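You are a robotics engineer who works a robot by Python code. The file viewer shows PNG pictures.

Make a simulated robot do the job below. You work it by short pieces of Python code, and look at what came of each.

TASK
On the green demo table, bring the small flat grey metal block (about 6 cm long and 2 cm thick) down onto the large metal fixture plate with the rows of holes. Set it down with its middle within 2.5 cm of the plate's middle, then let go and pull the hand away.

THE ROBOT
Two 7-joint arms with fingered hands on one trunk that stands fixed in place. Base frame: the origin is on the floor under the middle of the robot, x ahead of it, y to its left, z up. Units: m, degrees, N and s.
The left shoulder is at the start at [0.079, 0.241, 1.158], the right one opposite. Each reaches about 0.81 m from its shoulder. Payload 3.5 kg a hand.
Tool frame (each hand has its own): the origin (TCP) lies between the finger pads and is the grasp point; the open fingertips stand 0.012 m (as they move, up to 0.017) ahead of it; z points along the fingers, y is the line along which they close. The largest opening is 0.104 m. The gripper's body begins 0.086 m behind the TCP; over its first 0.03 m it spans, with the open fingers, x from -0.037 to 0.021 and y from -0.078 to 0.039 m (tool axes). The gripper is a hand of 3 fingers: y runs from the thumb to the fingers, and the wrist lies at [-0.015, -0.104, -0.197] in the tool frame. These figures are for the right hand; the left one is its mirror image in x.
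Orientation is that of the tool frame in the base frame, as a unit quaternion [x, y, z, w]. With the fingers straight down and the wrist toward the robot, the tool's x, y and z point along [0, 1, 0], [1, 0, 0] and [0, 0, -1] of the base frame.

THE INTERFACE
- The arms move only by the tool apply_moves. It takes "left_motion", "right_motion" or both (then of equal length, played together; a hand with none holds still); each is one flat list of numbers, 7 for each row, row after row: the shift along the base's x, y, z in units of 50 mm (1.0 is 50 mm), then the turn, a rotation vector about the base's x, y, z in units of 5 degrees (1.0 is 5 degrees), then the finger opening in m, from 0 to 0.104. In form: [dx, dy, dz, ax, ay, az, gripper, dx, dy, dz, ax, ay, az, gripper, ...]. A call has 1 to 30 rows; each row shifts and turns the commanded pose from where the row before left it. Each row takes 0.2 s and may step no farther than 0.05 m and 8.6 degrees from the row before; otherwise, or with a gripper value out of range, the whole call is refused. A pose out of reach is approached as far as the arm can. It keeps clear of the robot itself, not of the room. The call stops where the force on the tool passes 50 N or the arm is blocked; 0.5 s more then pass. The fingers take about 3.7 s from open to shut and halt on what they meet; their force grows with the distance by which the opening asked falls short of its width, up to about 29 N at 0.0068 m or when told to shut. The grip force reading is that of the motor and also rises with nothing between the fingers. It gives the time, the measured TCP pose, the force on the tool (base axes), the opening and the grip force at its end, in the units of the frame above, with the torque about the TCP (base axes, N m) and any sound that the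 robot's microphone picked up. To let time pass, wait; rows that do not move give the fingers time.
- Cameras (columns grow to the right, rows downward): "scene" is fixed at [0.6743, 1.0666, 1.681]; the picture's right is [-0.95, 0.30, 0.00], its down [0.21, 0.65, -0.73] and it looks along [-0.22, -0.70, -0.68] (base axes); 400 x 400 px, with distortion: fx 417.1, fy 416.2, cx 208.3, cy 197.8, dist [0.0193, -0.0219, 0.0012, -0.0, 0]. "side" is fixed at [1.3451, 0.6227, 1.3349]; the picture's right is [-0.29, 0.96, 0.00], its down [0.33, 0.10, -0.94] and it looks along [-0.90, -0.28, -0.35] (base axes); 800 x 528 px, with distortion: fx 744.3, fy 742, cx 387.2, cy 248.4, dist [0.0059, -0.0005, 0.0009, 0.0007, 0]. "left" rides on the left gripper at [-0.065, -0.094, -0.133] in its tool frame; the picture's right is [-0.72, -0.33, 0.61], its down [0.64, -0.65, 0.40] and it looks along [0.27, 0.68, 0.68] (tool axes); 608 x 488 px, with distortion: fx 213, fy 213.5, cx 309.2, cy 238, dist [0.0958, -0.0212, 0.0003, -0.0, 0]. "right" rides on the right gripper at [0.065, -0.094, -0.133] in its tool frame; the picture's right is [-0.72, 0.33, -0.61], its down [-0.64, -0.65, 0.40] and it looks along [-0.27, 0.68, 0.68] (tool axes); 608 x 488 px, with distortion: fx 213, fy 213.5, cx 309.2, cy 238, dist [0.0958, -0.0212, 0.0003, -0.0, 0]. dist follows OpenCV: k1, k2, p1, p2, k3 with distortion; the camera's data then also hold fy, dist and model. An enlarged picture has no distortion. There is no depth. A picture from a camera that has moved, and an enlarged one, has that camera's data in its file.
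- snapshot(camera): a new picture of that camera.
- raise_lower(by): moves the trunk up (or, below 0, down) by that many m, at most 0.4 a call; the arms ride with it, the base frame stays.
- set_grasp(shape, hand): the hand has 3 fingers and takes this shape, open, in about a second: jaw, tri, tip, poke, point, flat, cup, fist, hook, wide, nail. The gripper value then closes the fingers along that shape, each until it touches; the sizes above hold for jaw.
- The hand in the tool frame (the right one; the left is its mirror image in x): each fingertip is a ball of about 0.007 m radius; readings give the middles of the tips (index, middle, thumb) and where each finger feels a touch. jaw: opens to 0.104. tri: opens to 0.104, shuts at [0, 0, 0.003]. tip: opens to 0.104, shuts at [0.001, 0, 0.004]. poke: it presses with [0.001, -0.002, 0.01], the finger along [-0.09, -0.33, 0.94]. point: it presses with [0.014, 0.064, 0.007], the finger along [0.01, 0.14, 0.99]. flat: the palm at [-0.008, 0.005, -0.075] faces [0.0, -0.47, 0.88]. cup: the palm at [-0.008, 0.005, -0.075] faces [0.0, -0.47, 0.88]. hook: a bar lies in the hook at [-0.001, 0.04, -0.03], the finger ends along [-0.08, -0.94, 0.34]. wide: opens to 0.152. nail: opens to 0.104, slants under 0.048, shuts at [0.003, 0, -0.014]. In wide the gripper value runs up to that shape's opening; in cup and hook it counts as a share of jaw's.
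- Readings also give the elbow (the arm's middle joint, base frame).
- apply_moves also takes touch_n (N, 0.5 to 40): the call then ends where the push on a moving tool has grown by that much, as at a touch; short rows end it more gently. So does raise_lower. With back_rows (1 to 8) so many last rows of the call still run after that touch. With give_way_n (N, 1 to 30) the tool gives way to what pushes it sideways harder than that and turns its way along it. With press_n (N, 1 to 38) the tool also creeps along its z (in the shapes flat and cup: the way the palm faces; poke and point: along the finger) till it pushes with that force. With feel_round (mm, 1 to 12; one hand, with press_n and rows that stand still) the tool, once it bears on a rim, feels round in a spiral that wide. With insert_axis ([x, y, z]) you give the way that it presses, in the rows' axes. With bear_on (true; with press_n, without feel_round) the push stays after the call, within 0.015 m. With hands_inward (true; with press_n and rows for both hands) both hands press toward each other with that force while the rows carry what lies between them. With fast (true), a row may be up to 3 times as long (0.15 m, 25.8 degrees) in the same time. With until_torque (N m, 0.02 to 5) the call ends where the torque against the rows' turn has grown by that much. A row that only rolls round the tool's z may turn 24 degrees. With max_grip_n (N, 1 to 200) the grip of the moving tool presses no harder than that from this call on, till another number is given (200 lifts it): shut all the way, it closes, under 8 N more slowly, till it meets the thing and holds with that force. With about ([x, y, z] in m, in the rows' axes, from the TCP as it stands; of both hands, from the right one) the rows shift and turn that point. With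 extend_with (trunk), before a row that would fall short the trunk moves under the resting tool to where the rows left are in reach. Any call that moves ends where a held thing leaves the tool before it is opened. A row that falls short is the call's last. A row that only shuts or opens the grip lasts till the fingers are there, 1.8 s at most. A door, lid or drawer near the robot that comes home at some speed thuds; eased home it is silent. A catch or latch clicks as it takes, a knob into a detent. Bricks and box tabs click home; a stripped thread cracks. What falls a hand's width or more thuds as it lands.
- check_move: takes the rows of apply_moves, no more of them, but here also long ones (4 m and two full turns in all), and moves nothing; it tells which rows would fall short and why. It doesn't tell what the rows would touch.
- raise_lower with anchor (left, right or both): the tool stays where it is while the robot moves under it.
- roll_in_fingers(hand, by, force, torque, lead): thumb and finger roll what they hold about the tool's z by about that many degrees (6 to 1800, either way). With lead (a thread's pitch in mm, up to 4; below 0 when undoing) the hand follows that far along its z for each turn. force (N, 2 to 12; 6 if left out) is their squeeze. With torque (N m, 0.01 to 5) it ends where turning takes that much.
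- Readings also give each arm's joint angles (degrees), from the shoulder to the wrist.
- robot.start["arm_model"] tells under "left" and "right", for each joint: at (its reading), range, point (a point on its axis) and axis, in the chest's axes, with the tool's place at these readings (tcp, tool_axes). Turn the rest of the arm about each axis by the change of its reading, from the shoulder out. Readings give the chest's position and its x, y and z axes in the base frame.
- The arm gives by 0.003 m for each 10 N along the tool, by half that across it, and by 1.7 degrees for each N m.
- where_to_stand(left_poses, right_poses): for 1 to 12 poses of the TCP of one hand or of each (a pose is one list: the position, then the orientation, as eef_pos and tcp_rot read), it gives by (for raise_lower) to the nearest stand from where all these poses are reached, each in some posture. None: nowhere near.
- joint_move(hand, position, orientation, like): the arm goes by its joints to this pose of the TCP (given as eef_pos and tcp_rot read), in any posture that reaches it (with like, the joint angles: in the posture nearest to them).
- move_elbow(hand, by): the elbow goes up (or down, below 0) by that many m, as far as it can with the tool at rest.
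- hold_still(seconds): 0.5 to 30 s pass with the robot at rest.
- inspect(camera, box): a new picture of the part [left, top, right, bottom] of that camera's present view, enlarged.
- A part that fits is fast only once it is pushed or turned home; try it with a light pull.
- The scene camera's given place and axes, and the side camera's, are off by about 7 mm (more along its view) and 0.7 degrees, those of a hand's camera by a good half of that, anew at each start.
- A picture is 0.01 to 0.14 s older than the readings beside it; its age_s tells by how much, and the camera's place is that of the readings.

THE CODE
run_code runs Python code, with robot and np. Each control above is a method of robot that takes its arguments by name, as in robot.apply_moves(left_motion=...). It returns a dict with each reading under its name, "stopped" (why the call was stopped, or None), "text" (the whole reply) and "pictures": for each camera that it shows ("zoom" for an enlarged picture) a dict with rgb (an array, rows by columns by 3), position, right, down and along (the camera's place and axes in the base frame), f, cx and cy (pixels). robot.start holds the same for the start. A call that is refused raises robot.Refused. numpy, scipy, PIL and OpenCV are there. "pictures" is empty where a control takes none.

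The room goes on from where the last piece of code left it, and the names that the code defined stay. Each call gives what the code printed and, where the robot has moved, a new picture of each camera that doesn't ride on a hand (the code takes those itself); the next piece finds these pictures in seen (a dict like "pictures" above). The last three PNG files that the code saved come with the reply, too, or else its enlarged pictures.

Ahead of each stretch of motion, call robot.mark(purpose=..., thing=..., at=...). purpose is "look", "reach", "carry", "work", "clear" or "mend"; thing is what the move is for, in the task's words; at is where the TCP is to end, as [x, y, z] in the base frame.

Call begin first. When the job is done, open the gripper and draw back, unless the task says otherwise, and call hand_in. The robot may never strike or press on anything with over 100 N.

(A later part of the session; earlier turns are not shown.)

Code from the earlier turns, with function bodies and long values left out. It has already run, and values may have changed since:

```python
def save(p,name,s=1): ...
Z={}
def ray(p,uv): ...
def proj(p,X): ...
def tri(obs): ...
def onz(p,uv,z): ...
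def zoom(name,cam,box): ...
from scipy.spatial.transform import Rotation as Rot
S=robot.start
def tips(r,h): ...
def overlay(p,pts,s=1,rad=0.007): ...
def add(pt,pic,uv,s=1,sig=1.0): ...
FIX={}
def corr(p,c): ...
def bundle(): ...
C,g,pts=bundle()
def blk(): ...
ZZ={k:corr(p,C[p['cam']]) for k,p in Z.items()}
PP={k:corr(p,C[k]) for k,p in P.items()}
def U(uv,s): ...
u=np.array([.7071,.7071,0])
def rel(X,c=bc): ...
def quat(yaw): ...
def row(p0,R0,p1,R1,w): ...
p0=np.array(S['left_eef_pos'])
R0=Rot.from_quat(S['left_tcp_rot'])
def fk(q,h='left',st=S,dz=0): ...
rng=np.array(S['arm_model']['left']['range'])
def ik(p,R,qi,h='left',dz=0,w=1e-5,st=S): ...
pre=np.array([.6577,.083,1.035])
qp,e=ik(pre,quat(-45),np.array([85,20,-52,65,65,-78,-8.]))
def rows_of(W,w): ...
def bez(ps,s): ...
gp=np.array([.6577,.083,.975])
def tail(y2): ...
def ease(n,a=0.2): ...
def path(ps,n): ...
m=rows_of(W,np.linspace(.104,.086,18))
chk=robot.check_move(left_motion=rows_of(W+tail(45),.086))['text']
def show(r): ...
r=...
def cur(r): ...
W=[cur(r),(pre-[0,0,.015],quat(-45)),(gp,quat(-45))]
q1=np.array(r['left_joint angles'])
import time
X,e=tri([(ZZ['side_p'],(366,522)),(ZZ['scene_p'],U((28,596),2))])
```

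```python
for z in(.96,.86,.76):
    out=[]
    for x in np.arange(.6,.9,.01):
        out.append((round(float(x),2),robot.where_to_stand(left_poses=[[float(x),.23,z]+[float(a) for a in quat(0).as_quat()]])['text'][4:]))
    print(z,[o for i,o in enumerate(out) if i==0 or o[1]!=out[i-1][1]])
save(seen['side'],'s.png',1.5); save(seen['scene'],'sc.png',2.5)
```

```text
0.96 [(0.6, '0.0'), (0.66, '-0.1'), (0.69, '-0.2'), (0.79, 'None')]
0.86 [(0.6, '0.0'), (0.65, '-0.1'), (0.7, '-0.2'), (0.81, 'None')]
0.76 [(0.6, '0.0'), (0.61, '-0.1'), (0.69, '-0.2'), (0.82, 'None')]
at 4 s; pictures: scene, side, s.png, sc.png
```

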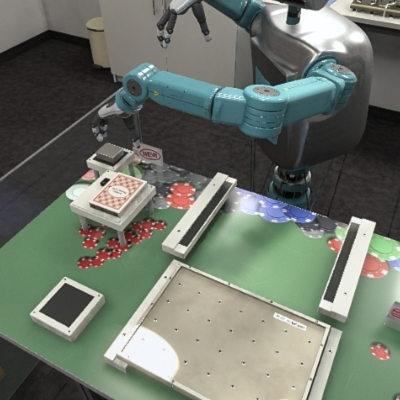

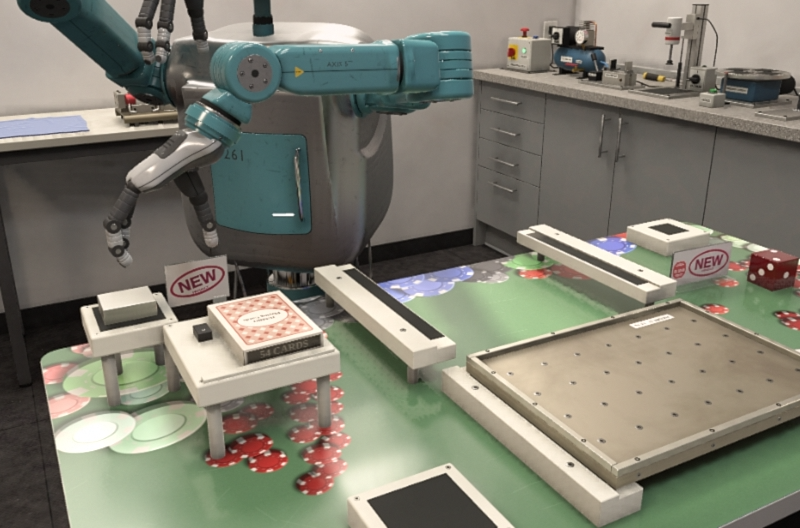

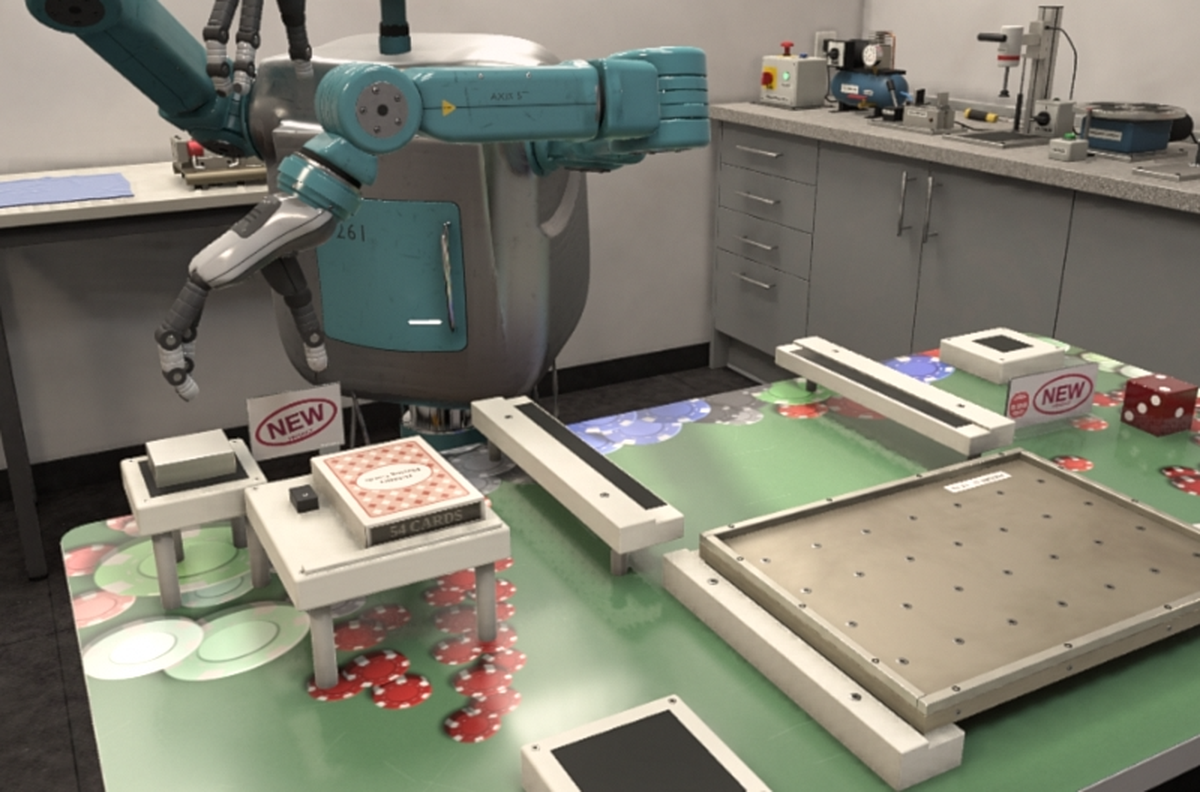

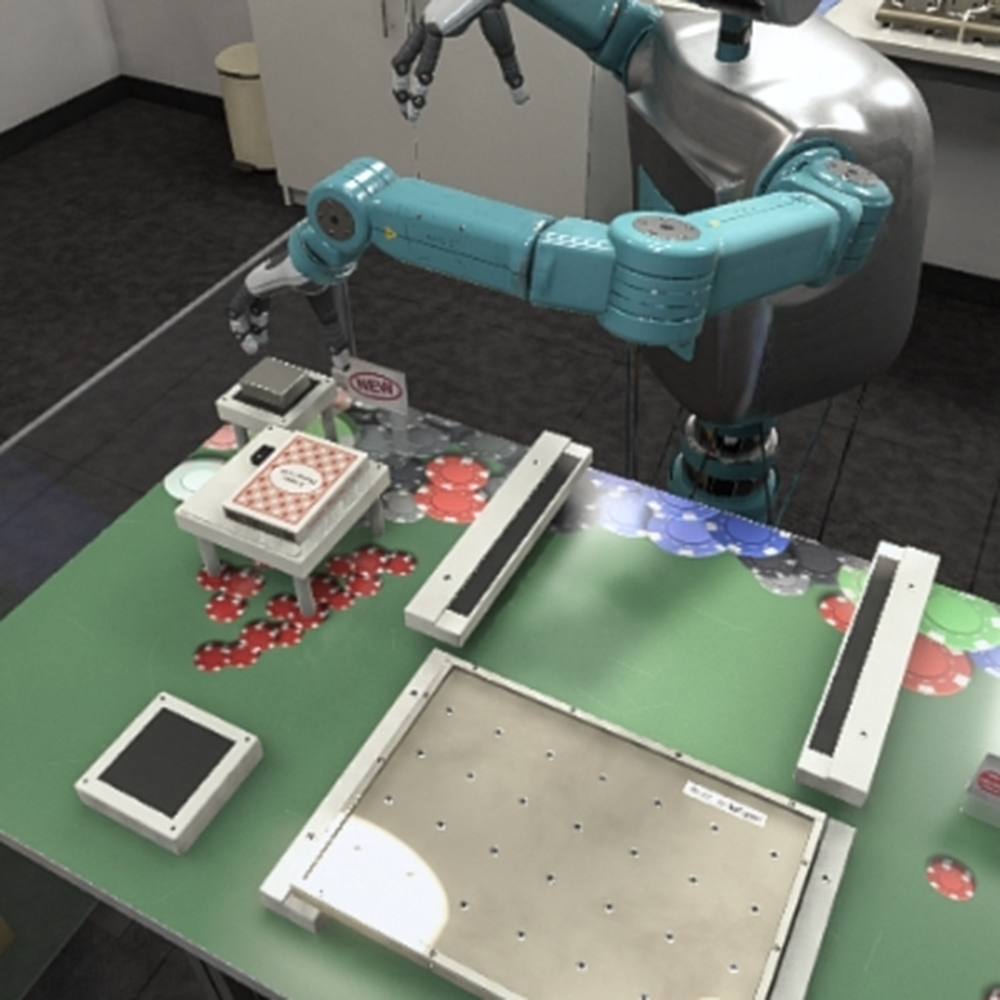

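```python
from scipy.optimize import minimize
m_=S['arm_model']['left']; AX=np.array(m_['axis']); AX/=np.linalg.norm(AX,axis=1)[:,None]; PT=np.array(m_['point']); AT=np.array(m_['at'])
Ch=np.array(S['chest axes']).T; cp=np.array(S['chest position'])
def fkv(Q):
    n=len(Q); R=np.tile(Ch,(n,1,1)); t=np.tile(cp,(n,1)); J=[]
    for i in range(7):
        J.append(R@PT[i]+t); Ri=Rot.from_rotvec(np.radians(Q[:,i]-AT[i])[:,None]*AX[i]).as_matrix()
        t=t+np.einsum('nij,nj->ni',R,PT[i]-Ri@PT[i]); R=R@Ri
    return R@np.array(m_['tcp'])+t, R@np.array(m_['tool_axes']).T, np.stack(J,1)
pre=np.array([.6577,.083,1.045])
qp,e=ik(pre,quat(-45),np.array([88,18,-52,65,68,-78,-8.])); print(qp.round(1),e)
HP=np.array([[0,.07,.015],[0,-.065,.015],[.025,.06,.015],[-.025,.06,.015]])
def legs(qm,n=16):
    s=np.linspace(0,1,n)[:,None]; return np.r_[q1+(qm-q1)*s,(qm+(qp-qm)*s)[1:]]
def cost(qm):
    p,R,J=fkv(legs(qm)); L=np.linalg.norm(np.diff(p,axis=0),axis=1).sum()
    rot=Rot.from_matrix(R[1:]@R[:-1].transpose(0,2,1)).magnitude().sum()
    low=(p[:,None,2]+np.einsum('nj,kj->nk',R[:,2],HP)).min(1)
    return L+.15*rot+300*(np.maximum(0,1.02-low)**2).sum()+300*(np.maximum(0,1.04-J[:,3,2])**2).sum()
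best=[]
for qi in([10,88,20,85,90,-80,10],[30,75,0,80,80,-80,0],[-10,105,40,80,90,-70,0]):
    s=minimize(lambda x:cost(x*50),np.array(qi)/50,bounds=(rng+[6,-6])/50,method='L-BFGS-B'); best.append((s.fun,s.x*50)); print(s.fun,(s.x*50).round(1))
qm=min(best,key=lambda b:b[0])[1]
p,R,J=fkv(legs(qm,9))
for a,b,c in zip(p,R,J): print(a,'z',b[:,2].round(2),'y',b[:,1].round(2),'elbow',c[3].round(3))
```

```text
[ 90.7  16.  -51.8  62.4  68.4 -79.6  -7.1] 2.8916305549612053e-07
0.9339500206391542 [ 36.5 105.8 -25.1 138.  158.    4.6 -52.1]
0.9339500206335726 [ 36.5 105.8 -25.1 138.  158.    4.6 -52.1]
0.9339500207418417 [ 36.5 105.8 -25.1 138.  158.    4.6 -52.1]
[0.6288 0.1272 1.036 ] z [ 0. -0. -1.] y [ 0.76 -0.65  0.  ] elbow [0.341 0.382 1.218]
[0.6181 0.1592 1.0689] z [ 0.12  0.04 -0.99] y [ 0.7  -0.71  0.05] elbow [0.311 0.406 1.263]
[0.601  0.1949 1.0936] z [ 0.2   0.05 -0.98] y [ 0.66 -0.74  0.1 ] elbow [0.272 0.43  1.295]
[0.579  0.2283 1.1115] z [ 0.27  0.01 -0.96] y [ 0.65 -0.74  0.18] elbow [0.227 0.453 1.315]
[0.5543 0.254  1.1236] z [ 0.34 -0.06 -0.94] y [ 0.64 -0.71  0.28] elbow [0.182 0.475 1.32 ]
[0.5294 0.2683 1.131 ] z [ 0.41 -0.15 -0.9 ] y [ 0.64 -0.66  0.4 ] elbow [0.14  0.494 1.311]
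[0.5061 0.2698 1.1352] z [ 0.48 -0.26 -0.84] y [ 0.62 -0.57  0.53] elbow [0.106 0.51  1.292]
[0.4849 0.2584 1.1377] z [ 0.53 -0.37 -0.76] y [ 0.6  -0.47  0.65] elbow [0.083 0.523 1.264]
[0.4642 0.2353 1.1392] z [ 0.56 -0.47 -0.68] y [ 0.58 -0.36  0.73] elbow [0.072 0.533 1.233]
[0.491  0.2437 1.1507] z [ 0.56 -0.54 -0.63] y [ 0.51 -0.37  0.78] elbow [0.095 0.541 1.181]
[0.5204 0.2458 1.1455] z [ 0.53 -0.58 -0.62] y [ 0.48 -0.4   0.78] elbow [0.131 0.538 1.136]
[0.5532 0.2371 1.1283] z [ 0.47 -0.59 -0.66] y [ 0.48 -0.45  0.75] elbow [0.176 0.522 1.102]
[0.587  0.2163 1.1047] z [ 0.39 -0.57 -0.72] y [ 0.51 -0.52  0.68] elbow [0.225 0.495 1.081]
[0.6176 0.1852 1.08  ] z [ 0.29 -0.5  -0.81] y [ 0.56 -0.6   0.57] elbow [0.274 0.457 1.074]
[0.6409 0.1486 1.059 ] z [ 0.19 -0.39 -0.9 ] y [ 0.61 -0.68  0.42] elbow [0.318 0.411 1.082]
[0.6545 0.1127 1.046 ] z [ 0.08 -0.22 -0.97] y [ 0.66 -0.72  0.22] elbow [0.353 0.359 1.102]
[0.6577 0.083  1.045 ] z [-0. -0. -1.] y [ 0.71 -0.71 -0.  ] elbow [0.376 0.301 1.13 ]
at 4 s; pictures: none, as the robot has not moved
```

```python
bd=(rng+[6,-6]).astype(float); bd[3,1]=130; bd[4,1]=135; bd[5,1]=-25
s=minimize(lambda x:cost(x*50),np.array([30,100,0,120,120,-40,-30])/50,bounds=bd/50,method='L-BFGS-B'); qm=s.x*50; print(s.fun,qm.round(1))
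p,R,J=fkv(legs(qm,9))
Rr=Rot.from_quat(S['right_tcp_rot']); RP=np.r_[tips(S,'right'),np.array(S['right_eef_pos'])+Rr.apply([[.065,-.094,-.133],[0,0,-.09],[-.015,-.104,-.197]])]
for a,b,c in zip(p,R,J):
    LP=np.r_[a+np.r_[HP,[[-.065,-.094,-.133],[0,.04,-.09]]]@b.T,c[3:]]
    print(a,'z',b[:,2].round(2),'elbow',c[3].round(3),'low',LP[:,2].min().round(3),'to right',np.linalg.norm(LP[:,None]-RP[None],axis=2).min().round(3))
```

```text
1.0011509597536816 [ 43.6 103.7 -22.5 130.  135.  -25.  -23.3]
[0.6288 0.1272 1.036 ] z [ 0. -0. -1.] elbow [0.341 0.382 1.218] low 1.021 to right 0.131
[0.6215 0.1781 1.0756] z [ 0.1   0.09 -0.99] elbow [0.308 0.407 1.266] low 1.058 to right 0.15
[0.6042 0.2303 1.107 ] z [ 0.16  0.14 -0.98] elbow [0.266 0.432 1.3  ] low 1.089 to right 0.188
[0.5783 0.2765 1.1283] z [ 0.21  0.14 -0.97] elbow [0.218 0.456 1.319] low 1.109 to right 0.231
[0.5473 0.3096 1.1386] z [ 0.24  0.09 -0.97] elbow [0.17  0.478 1.322] low 1.115 to right 0.257
[0.5158 0.3244 1.1396] z [ 0.27 -0.   -0.96] elbow [0.127 0.497 1.31 ] low 1.111 to right 0.267
[0.4872 0.3182 1.1356] z [ 0.3  -0.13 -0.94] elbow [0.095 0.514 1.287] low 1.1 to right 0.251
[0.4618 0.2919 1.1323] z [ 0.33 -0.29 -0.9 ] elbow [0.074 0.526 1.256] low 1.091 to right 0.219
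[0.4367 0.2494 1.1342] z [ 0.33 -0.45 -0.83] elbow [0.068 0.535 1.223] low 1.087 to right 0.174
[0.4734 0.2692 1.1328] z [ 0.35 -0.47 -0.81] elbow [0.099 0.542 1.176] low 1.083 to right 0.195
[0.5118 0.2777 1.1212] z [ 0.35 -0.48 -0.81] elbow [0.139 0.536 1.136] low 1.072 to right 0.217
[0.5507 0.2714 1.1033] z [ 0.31 -0.47 -0.82] elbow [0.185 0.519 1.106] low 1.055 to right 0.236
[0.5874 0.2499 1.0833] z [ 0.26 -0.45 -0.86] elbow [0.233 0.492 1.088] low 1.039 to right 0.252
[0.6186 0.2153 1.0649] z [ 0.19 -0.4  -0.9 ] elbow [0.28  0.455 1.083] low 1.025 to right 0.253
[0.6415 0.1722 1.0512] z [ 0.11 -0.31 -0.95] elbow [0.322 0.409 1.089] low 1.018 to right 0.211
[0.6546 0.1263 1.044 ] z [ 0.04 -0.17 -0.98] elbow [0.355 0.357 1.106] low 1.019 to right 0.164
[0.6577 0.083  1.045 ] z [-0. -0. -1.] elbow [0.376 0.301 1.13 ] low 1.03 to right 0.118
at 4 s; pictures: none, as the robot has not moved
```

```python
fl=lambda a:[float(x) for x in a]
a,b,_=fk(qm)
robot.mark(purpose='mend',thing='small flat grey metal block',at=fl(pre))
r=robot.joint_move(hand='left',position=fl(a),orientation=fl(Rot.from_matrix(b).as_quat()),like=fl(qm)); show(r)
qa=np.array(r['left_joint angles'])
p,R,J=fkv(qa+(qp-qa)*np.linspace(0,1,20)[:,None]); low=(p[:,None,2]+np.einsum('nj,kj->nk',R[:,2],HP)).min(); print('low',low)
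if r['stopped'] is None and low>1.008 and np.abs(qa-qm).max()<15:
    r=robot.joint_move(hand='left',position=fl(pre),orientation=fl(quat(-45).as_quat()),like=fl(qp)); show(r)
    sn=robot.snapshot(camera='left')['pictures']['left']
    overlay(corr(sn,C['left']),[pts[k] for k in ['A','B','C','D','sA','sB','sC','sD']],2,0.002).save('l.png')
```

```text
None {'eef_pos': [0.4362, 0.2496, 1.134], 'tcp_rot': [0.873, 0.392, 0.059, 0.282], 'ft_force': [0.3, -0.4, 0.0], 'wrist_torque': [0.0, 0.01, -0.01], 'width': 0.0903, 'grasp_force': 0.1, 'shape': 'jaw', 'fingertips': [[-0.0058, 0.051, 0.0042], [0.0109, 0.0524, 0.0039], [0.0006, -0.0537, 0.0031]], 'joint angles': [44.1, 102.9, -22.6, 129.8, 133.5, -25.7, -22.0], 'elbow': [0.0721, 0.5388, 1.2197]}
['clock: 7.4', 'trunk travel left (down, up): [-0.256, 0.499]', 'chest position: [0.0598, -0.0001, 1.1619]', 'chest axes: [[0.9861, 0.0, -0.1663], [0.0, 1.0, 0.0], [0.1663, 0.0, 0.9861]]']
low 1.0180634232256536
None {'eef_pos': [0.658, 0.0825, 1.0457], 'tcp_rot': [0.924, 0.382, 0.002, -0.001], 'ft_force': [-0.8, 0.7, 0.3], 'wrist_torque': [-0.02, 0.03, -0.02], 'width': 0.0903, 'grasp_force': 0.0, 'shape': 'jaw', 'fingertips': [[-0.0058, 0.051, 0.0042], [0.0109, 0.0524, 0.0039], [0.0006, -0.0537, 0.0031]], 'joint angles': [90.1, 15.2, -50.2, 62.1, 66.7, -80.4, -7.6], 'elbow': [0.376, 0.298, 1.1305]}
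['clock: 10.6', 'trunk travel left (down, up): [-0.256, 0.499]', 'chest position: [0.0598, 0.0001, 1.1619]', 'chest axes: [[0.9862, -0.0001, -0.1655], [0.0001, 1.0, -0.0001], [0.1655, 0.0001, 0.9862]]']
[710.2 529.8] [773.4 625.4] [691.7 681. ] [645.3 580. ] [738.6 507.4] [837.1 637.3] [696.6 727.1] [637.  587.7]
at 11 s; pictures: scene, side, l.png
```

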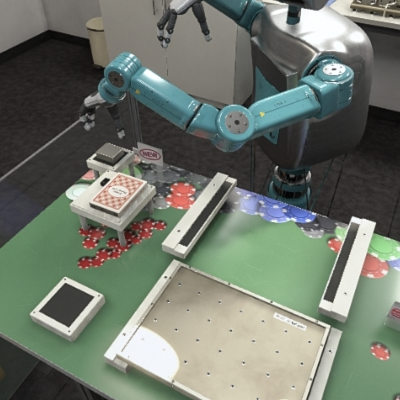

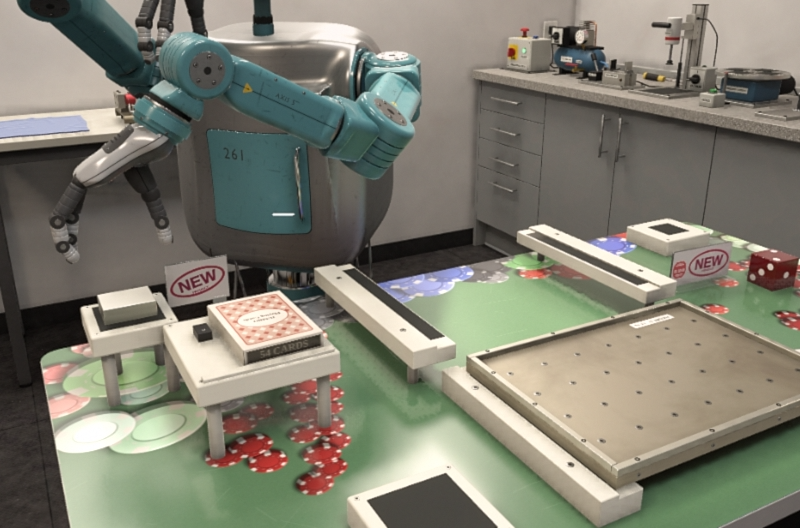

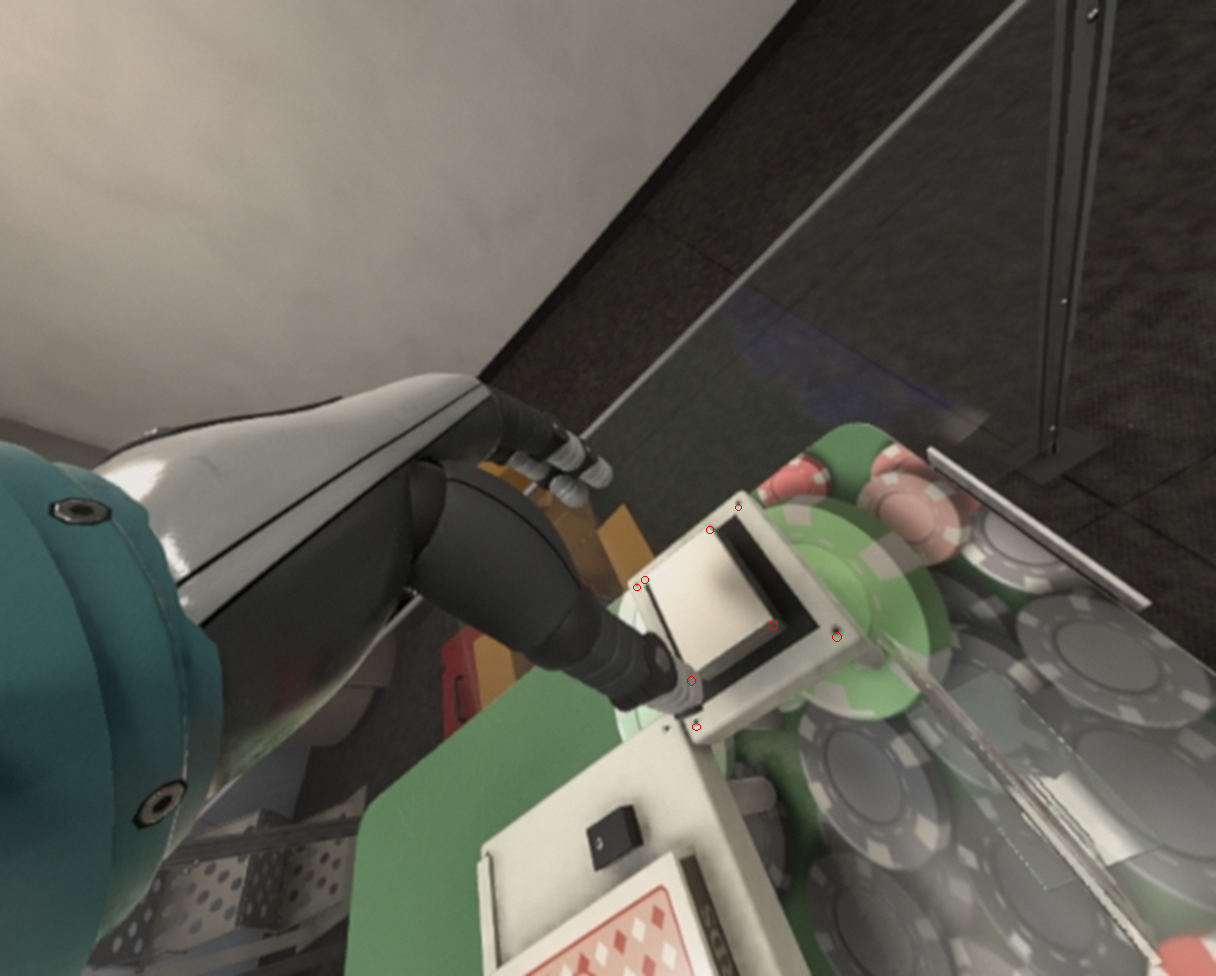

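```python
zoom('left_g','left',[290,240,460,376]); save(Z['left_g'],'g.png',2)
zoom('side_g','side',[20,205,230,345])
overlay(corr(Z['side_g'],C['side']),tips(r,'left'),1.5).save('g2.png')
```

```text
[298.4 264.3] [300.  289.2] [829.2 187.3]
at 11 s; pictures: g.png, g2.png
```

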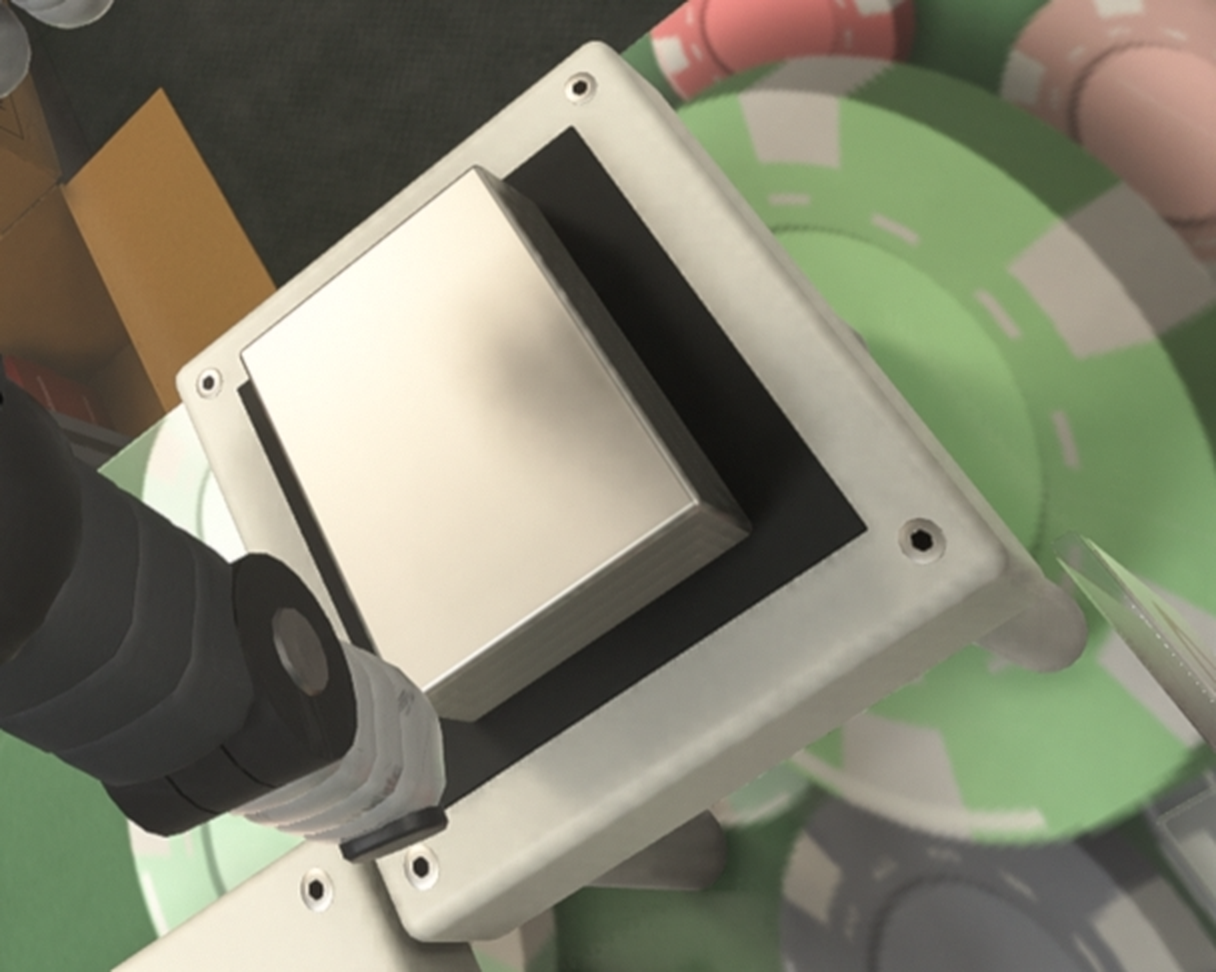

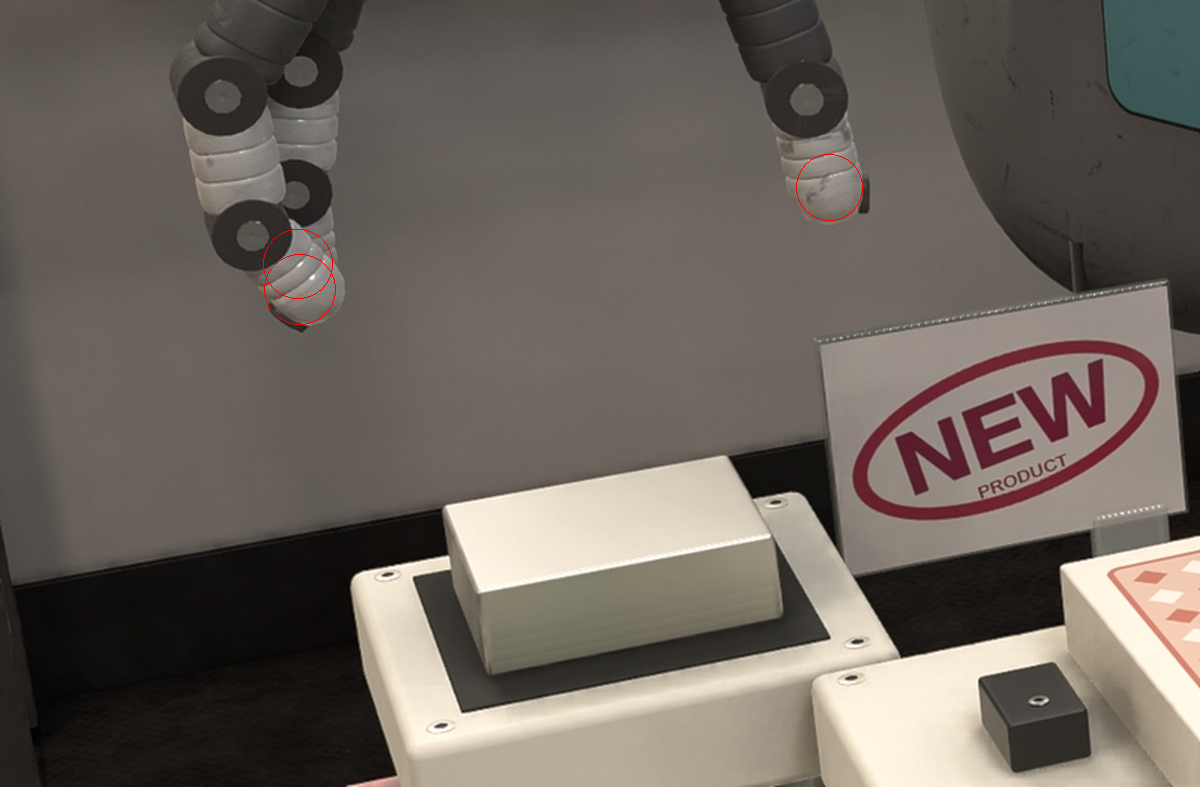

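```python
for n,uv in dict(sA=(580,88),sB=(921,540),sC=(421,866),sD=(208,382),A=(476,167),B=(698,501),D=(242,356)).items(): add(n,'left_g',uv,2,2.5)
tp=tips(r,'left'); FIX['Tg1']=tp[1]; FIX['Tg2']=tp[2]
add('Tg1','side_g',(306,287),1.5,3); add('Tg2','side_g',(826,187),1.5,3)
C,g,pts=bundle(); bc=blk()
gp=np.array([bc[0],bc[1],bc[2]-0.004])
print(gp,robot.check_move(left_motion=rows_of([cur(r),(gp,quat(-45))],.086))['text'])
```

```text
rms 0.36524161234017305 max 1.4700327717559105
scene [-4.4691  4.8211 -9.1211] [-0.3469  0.0387 -0.0709]
side [0.1652 0.4044 4.0993] [ 0.3013 -0.2258  0.1669]
left [ 2.745   0.4316 -7.2767] [0.3883 0.2435 0.0072]
right [-3.9459 -2.1612 -6.3451] [ 0.069  -0.1391 -0.0781]
grid [0.5214 0.6894 0.9014 0.7849 0.05   0.05  ] 44.96914306339188 [0.001  0.001  0.0008 0.0016 0.0001 0.0001]
A [0.6608 0.0442 0.9756] [0.0009 0.0007 0.0007]
B [0.6193 0.0854 0.9755] [0.0009 0.0007 0.0007]
C [0.6538 0.1199 0.9753] [0.0009 0.0008 0.0007]
D [0.6955 0.0784 0.9755] [0.0009 0.0007 0.0007]
r1 [0.5988 0.4947 0.8906] [0.001  0.0009 0.0008]
r2 [0.7135 0.609  0.8905] [0.0011 0.001  0.0009]
r3 [0.5384 0.3911 0.9205] [0.0009 0.0009 0.0008]
r4 [0.2442 0.6738 0.9209] [0.001  0.0011 0.0009]
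sA [0.6575 0.023  0.9552] [0.0008 0.0006 0.0006]
sB [0.5988 0.0819 0.9552] [0.0008 0.0006 0.0006]
sC [0.6575 0.1405 0.9552] [0.0008 0.0007 0.0006]
sD [0.7162 0.0819 0.9553] [0.0009 0.0007 0.0006]
centre top [0.6573 0.082  0.9755] len 0.05865223342834528 135.19519364351262 wid 0.04880917152504837 44.76647484902889
[0.6573 0.082  0.9715] every row is in reach
left fingertips at the last pose, as now bent (base frame): [[0.689, 0.042, 0.967], [0.702, 0.054, 0.967], [0.619, 0.12, 0.968]]
at 11 s; pictures: scene, side
```

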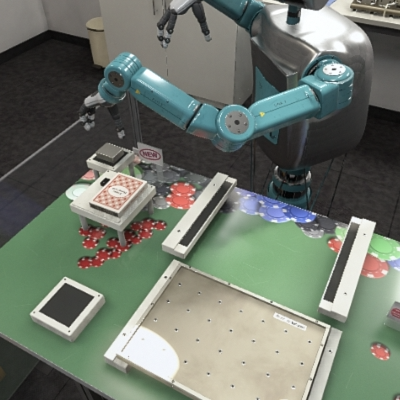

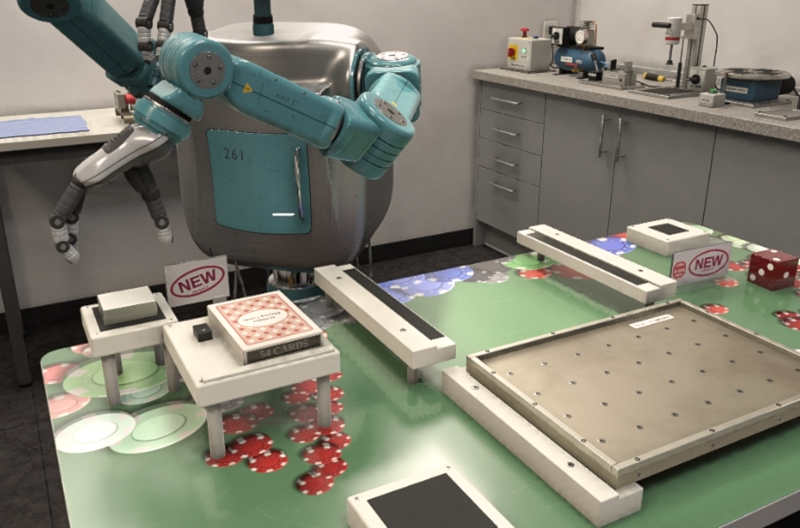

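```python
gp=np.array([.6568,.0813,.9712])
robot.mark(purpose='reach',thing='small flat grey metal block',at=fl(gp))
W=[(pre,quat(-45))]+[(pre+(gp-pre)*f,quat(-45)) for f in ease(6,.35)]
r=robot.apply_moves(left_motion=rows_of(W,.08)); show(r)
if r['stopped'] is None and np.linalg.norm(cur(r)[0]-gp)<.003:
    r=robot.apply_moves(left_motion=[0,0,0,0,0,0,0.0]*2); show(r)
zoom('side_g2','side',[20,225,230,365]); zoom('scene_g2','scene',[75,115,155,195]); zoom('left_g2','left',[230,200,430,360])
```

```text
None {'eef_pos': [0.6565, 0.0831, 0.9708], 'tcp_rot': [0.924, 0.382, 0.002, -0.001], 'ft_force': [0.2, -0.9, 0.5], 'wrist_torque': [0.02, 0.0, 0.01], 'width': 0.0815, 'grasp_force': 0.0, 'shape': 'jaw', 'fingertips': [[-0.0057, 0.0463, 0.0039], [0.0108, 0.0468, 0.0032], [0.0002, -0.0468, 0.003]], 'joint angles': [81.5, 16.8, -51.3, 65.3, 63.6, -73.9, -8.2], 'elbow': [0.3661, 0.3078, 1.0817]}
['clock: 12.1', "left joints allow a turn about the tool's z of: [30.0, -110.0]", 'trunk travel left (down, up): [-0.256, 0.499]', 'chest position: [0.0598, 0.0001, 1.1619]', 'chest axes: [[0.9862, 0.0, -0.1656], [0.0, 1.0, -0.0001], [0.1656, 0.0, 0.9862]]']
None {'eef_pos': [0.6567, 0.083, 0.9711], 'tcp_rot': [0.924, 0.382, 0.002, -0.001], 'ft_force': [1.0, -0.2, -0.2], 'mean force': [0.08, -0.2, 0.01], 'wrist_torque': [0.0, 0.01, -0.01], 'width': 0.0492, 'grasp_force': 29.3, 'shape': 'jaw', 'fingertips': [[-0.0061, 0.0336, 0.0041], [0.0111, 0.0342, 0.0035], [0.0, -0.035, 0.0031]], 'touch': [[-0.0059, 0.0305, 0.0036], [0.0108, 0.0288, 0.0045], [0.0002, -0.0309, 0.0032]], 'joint angles': [81.5, 16.8, -51.3, 65.3, 63.7, -73.9, -8.3], 'elbow': [0.3661, 0.3078, 1.0817]}
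['clock: 14.2', "left joints allow a turn about the tool's z of: [30.0, -110.0]", 'trunk travel left (down, up): [-0.256, 0.499]', 'chest position: [0.0599, -0.0001, 1.1619]', 'chest axes: [[0.9862, 0.0, -0.1657], [0.0, 1.0, 0.0001], [0.1657, -0.0001, 0.9862]]']
at 14 s; pictures: scene, side, 167_zoom.png, 168_zoom.png, 169_zoom.png
```

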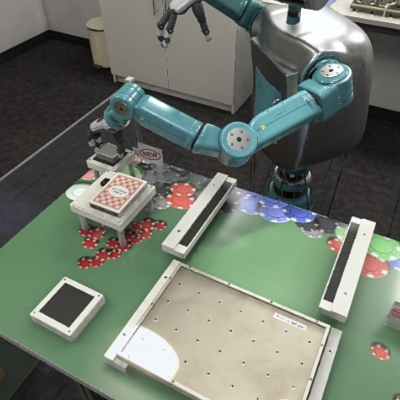

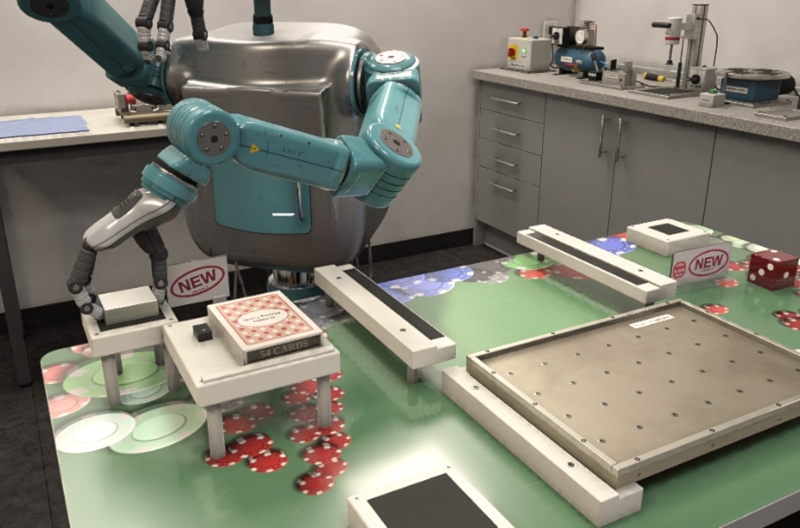

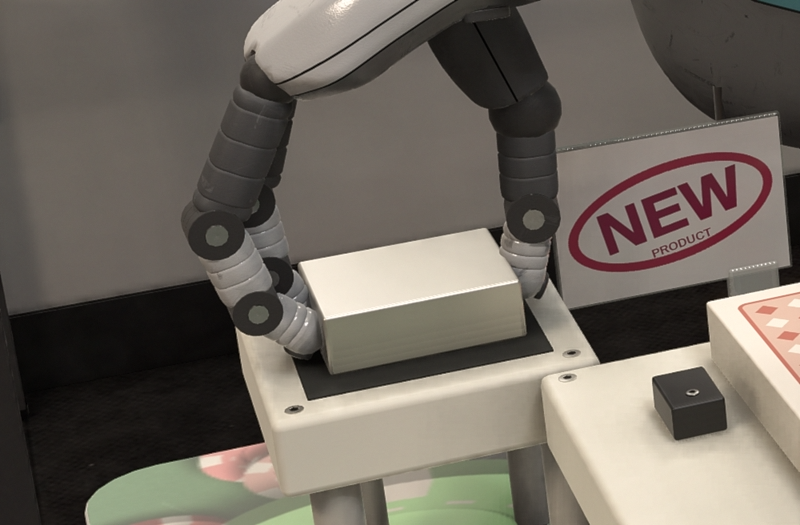

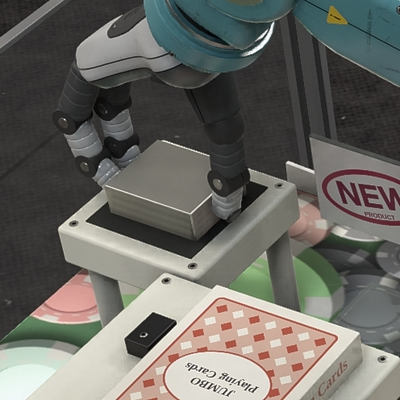

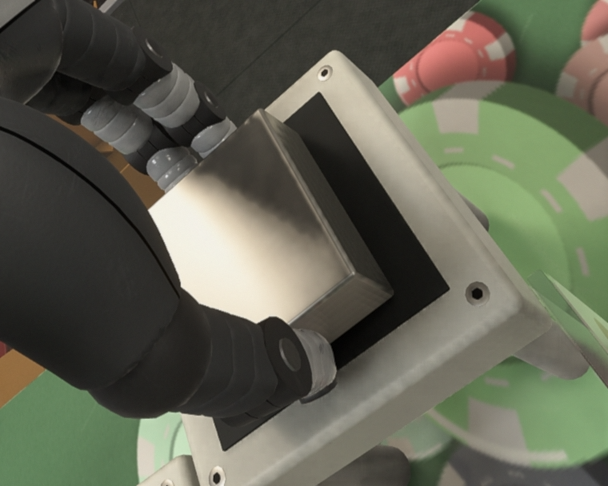

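```python
pc=np.array([g[0],g[1],g[2]]); place=pc+[0,0,.0156]; above=place+[0,0,.014]
ctrl=[gp,gp+[0,0,.08],gp+[0,0,.13],[.67,.45,1.05],[pc[0],pc[1],1.07],[pc[0],pc[1],1.0],above]
sm=lambda t:(lambda x:x*x*(3-2*x))(np.clip(t,0,1))
PTH=path(ctrl,28)
W=[(gp,quat(-45))]+[(p,quat(-45+90*sm((f-.05)/.9))) for p,f in PTH]
for p,R in W: print(p,round(np.degrees(np.arctan2(R.apply([0,1,0])[1],R.apply([0,1,0])[0]))))
m=rows_of(W,0.0); M=np.reshape(m,(-1,7)); print(np.linalg.norm(M[:,:3],axis=1).max(),np.linalg.norm(M[:,3:6],axis=1).max()*5)
print(robot.check_move(left_motion=rows_of(W+[(place,quat(45))],0.0))['text'])
```

```text
[0.6568 0.0813 0.9712] -45
[0.6568 0.0813 0.9741] -45
[0.6568 0.0814 0.9829] -45
[0.6568 0.0826 0.9976] -45
[0.6568 0.0892 1.0169] -45
[0.6563 0.1077 1.0354] -44
[0.6546 0.1373 1.0481] -42
[0.652  0.1693 1.0551] -39
[0.6487 0.2018 1.0592] -35
[0.6447 0.2343 1.0616] -31
[0.6401 0.2669 1.0627] -25
[0.635  0.2994 1.0629] -19
[0.6293 0.3318 1.0624] -13
[0.6231 0.3641 1.0613] -7
[0.6164 0.3962 1.0596] 0
[0.6092 0.4282 1.0574] 7
[0.6014 0.4601 1.0546] 13
[0.5931 0.4917 1.0511] 19
[0.5842 0.5231 1.0468] 25
[0.5747 0.5541 1.0416] 31
[0.5646 0.5847 1.035 ] 35
[0.5539 0.6146 1.0265] 39
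[0.5427 0.6432 1.0147] 42
[0.5319 0.6682 0.9975] 44
[0.5249 0.6829 0.9769] 45
[0.5221 0.6882 0.9573] 45
[0.5214 0.6893 0.9427] 45
[0.5214 0.6894 0.9339] 45
[0.5214 0.6894 0.931 ] 45
0.6578945702103225 6.666013412250781
every row is in reach
left fingertips at the last pose, as now bent (base frame): [[0.549, 0.709, 0.913], [0.538, 0.721, 0.913], [0.497, 0.665, 0.914]]
at 14 s; pictures: scene, side
```

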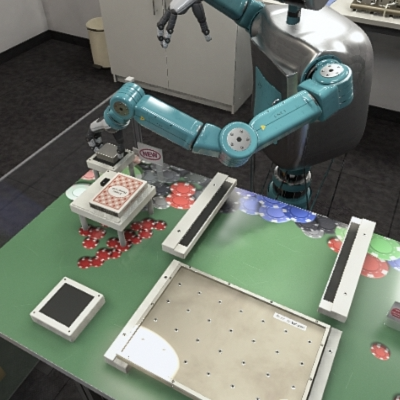

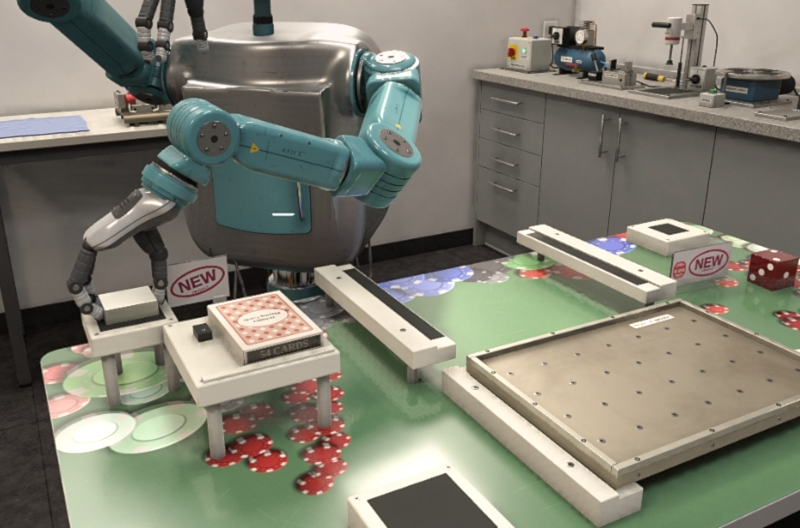

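```python
robot.mark(purpose='carry',thing='small flat grey metal block',at=fl(place))
r=robot.apply_moves(left_motion=m); show(r)
zoom('side_c','side',[560,300,760,432]); zoom('scene_c','scene',[180,290,270,380]); zoom('left_c','left',[230,200,430,360])
```

```text
stopped in row 16 (left hand): the held thing left the tool; the commanded pose is now the measured one {'eef_pos': [0.6034, 0.4515, 1.0539], 'tcp_rot': [0.631, 0.776, -0.001, -0.001], 'ft_force': [0.1, -0.2, -0.3], 'wrist_torque': [0.0, 0.02, 0.02], 'width': 0.0129, 'grasp_force': 0.0, 'shape': 'jaw', 'fingertips': [[-0.0069, 0.0137, 0.004], [0.0109, 0.0144, 0.0043], [0.0004, -0.0126, 0.0023]], 'joint angles': [79.6, 57.3, -40.1, 82.1, 56.8, -86.7, 23.2], 'elbow': [0.253, 0.484, 1.1146]}
['clock: 17.8', "left joints allow a turn about the tool's z of: [70.0, -100.0]", 'trunk travel left (down, up): [-0.256, 0.498]', 'chest position: [0.0599, -0.0001, 1.1621]', 'chest axes: [[0.9862, 0.0001, -0.1656], [0.0, 1.0, 0.0001], [0.1656, -0.0001, 0.9862]]', 'heard: thud', 'stopped in row 16 (left hand): the held thing left the tool; the commanded pose is now the measured one']
at 18 s; pictures: scene, side, 174_zoom.png, 175_zoom.png, 176_zoom.png
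```

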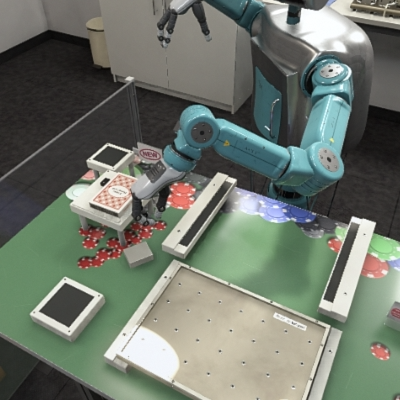

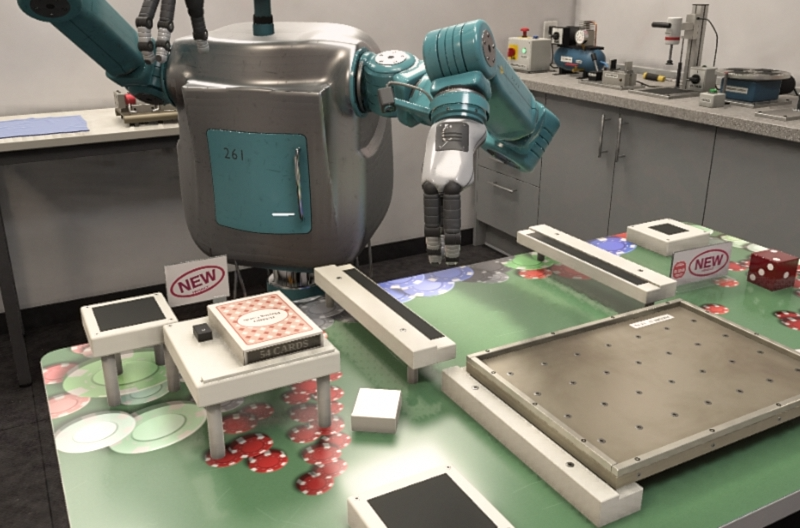

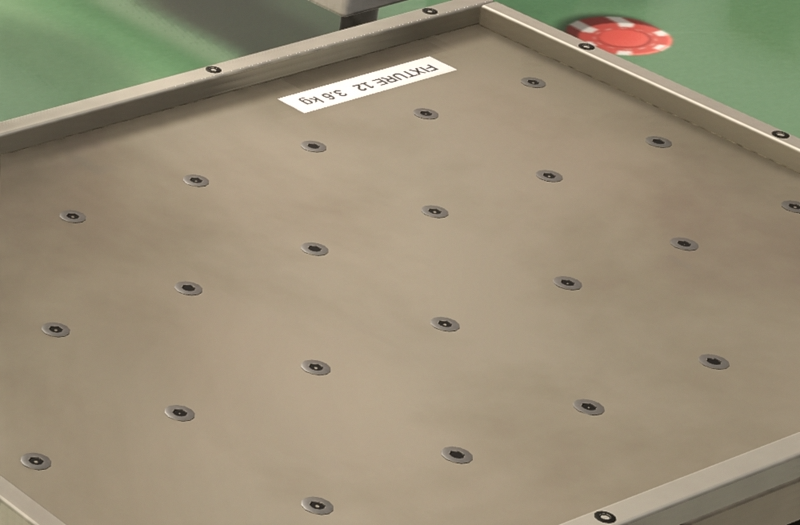

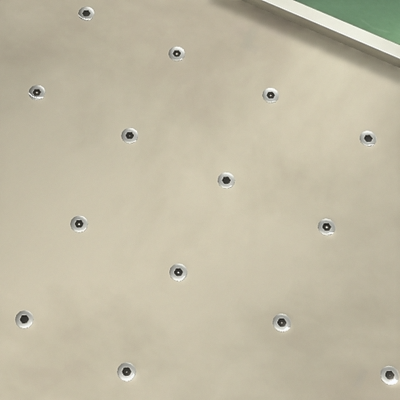

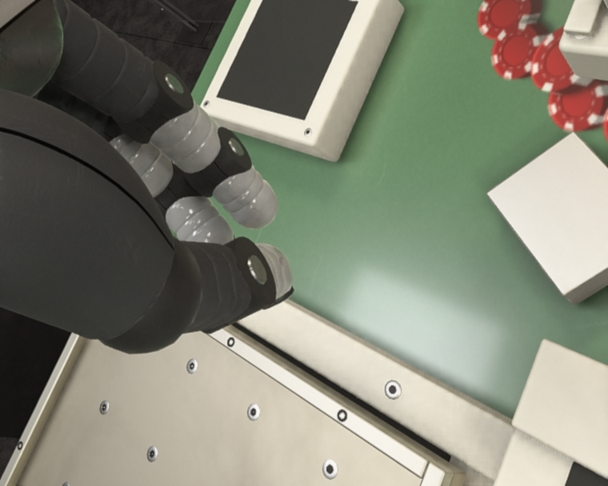

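```python
print(r['text'])
zoom('side_d','side',[300,345,460,450]); zoom('scene_d','scene',[105,220,175,290]); zoom('left_d','left',[365,225,485,321])
save(Z['side_d'],'d1.png',1);save(Z['scene_d'],'d2.png',2);save(Z['left_d'],'d3.png',2)
```

```text
clock: 17.8
left_eef_pos: [0.6034, 0.4515, 1.0539]
left_tcp_rot: [0.631, 0.776, -0.001, -0.001]
left_ft_force: [0.1, -0.2, -0.3]
left_wrist_torque: [0.0, 0.02, 0.02]
left_width: 0.0129
left_grasp_force: 0.0
left_shape: jaw
left_fingertips: [[-0.0069, 0.0137, 0.004], [0.0109, 0.0144, 0.0043], [0.0004, -0.0126, 0.0023]]
left_joint angles: [79.6, 57.3, -40.1, 82.1, 56.8, -86.7, 23.2]
left_elbow: [0.253, 0.484, 1.1146]
right_eef_pos: [0.4087, 0.0315, 1.238]
right_tcp_rot: [0.707, 0.707, 0.0, -0.001]
right_ft_force: [0.6, -0.4, 0.6]
right_wrist_torque: [0.01, -0.03, -0.03]
right_width: 0.1035
right_grasp_force: 0.1
right_shape: jaw
right_fingertips: [[0.0062, 0.0574, 0.0023], [-0.0112, 0.0591, 0.0047], [0.0004, -0.0586, 0.0029]]
right_joint angles: [131.6, 5.2, -68.0, 93.5, -93.9, 111.7, -93.4]
right_elbow: [0.3318, -0.2422, 1.3257]
left joints allow a turn about the tool's z of: [70.0, -100.0]
trunk travel left (down, up): [-0.256, 0.498]
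chest position: [0.0599, -0.0001, 1.1621]
chest axes: [[0.9862, 0.0001, -0.1656], [0.0, 1.0, 0.0001], [0.1656, -0.0001, 0.9862]]
heard: thud
stopped in row 16 (left hand): the held thing left the tool; the commanded pose is now the measured one
at 18 s; pictures: d1.png, d2.png, d3.png
```

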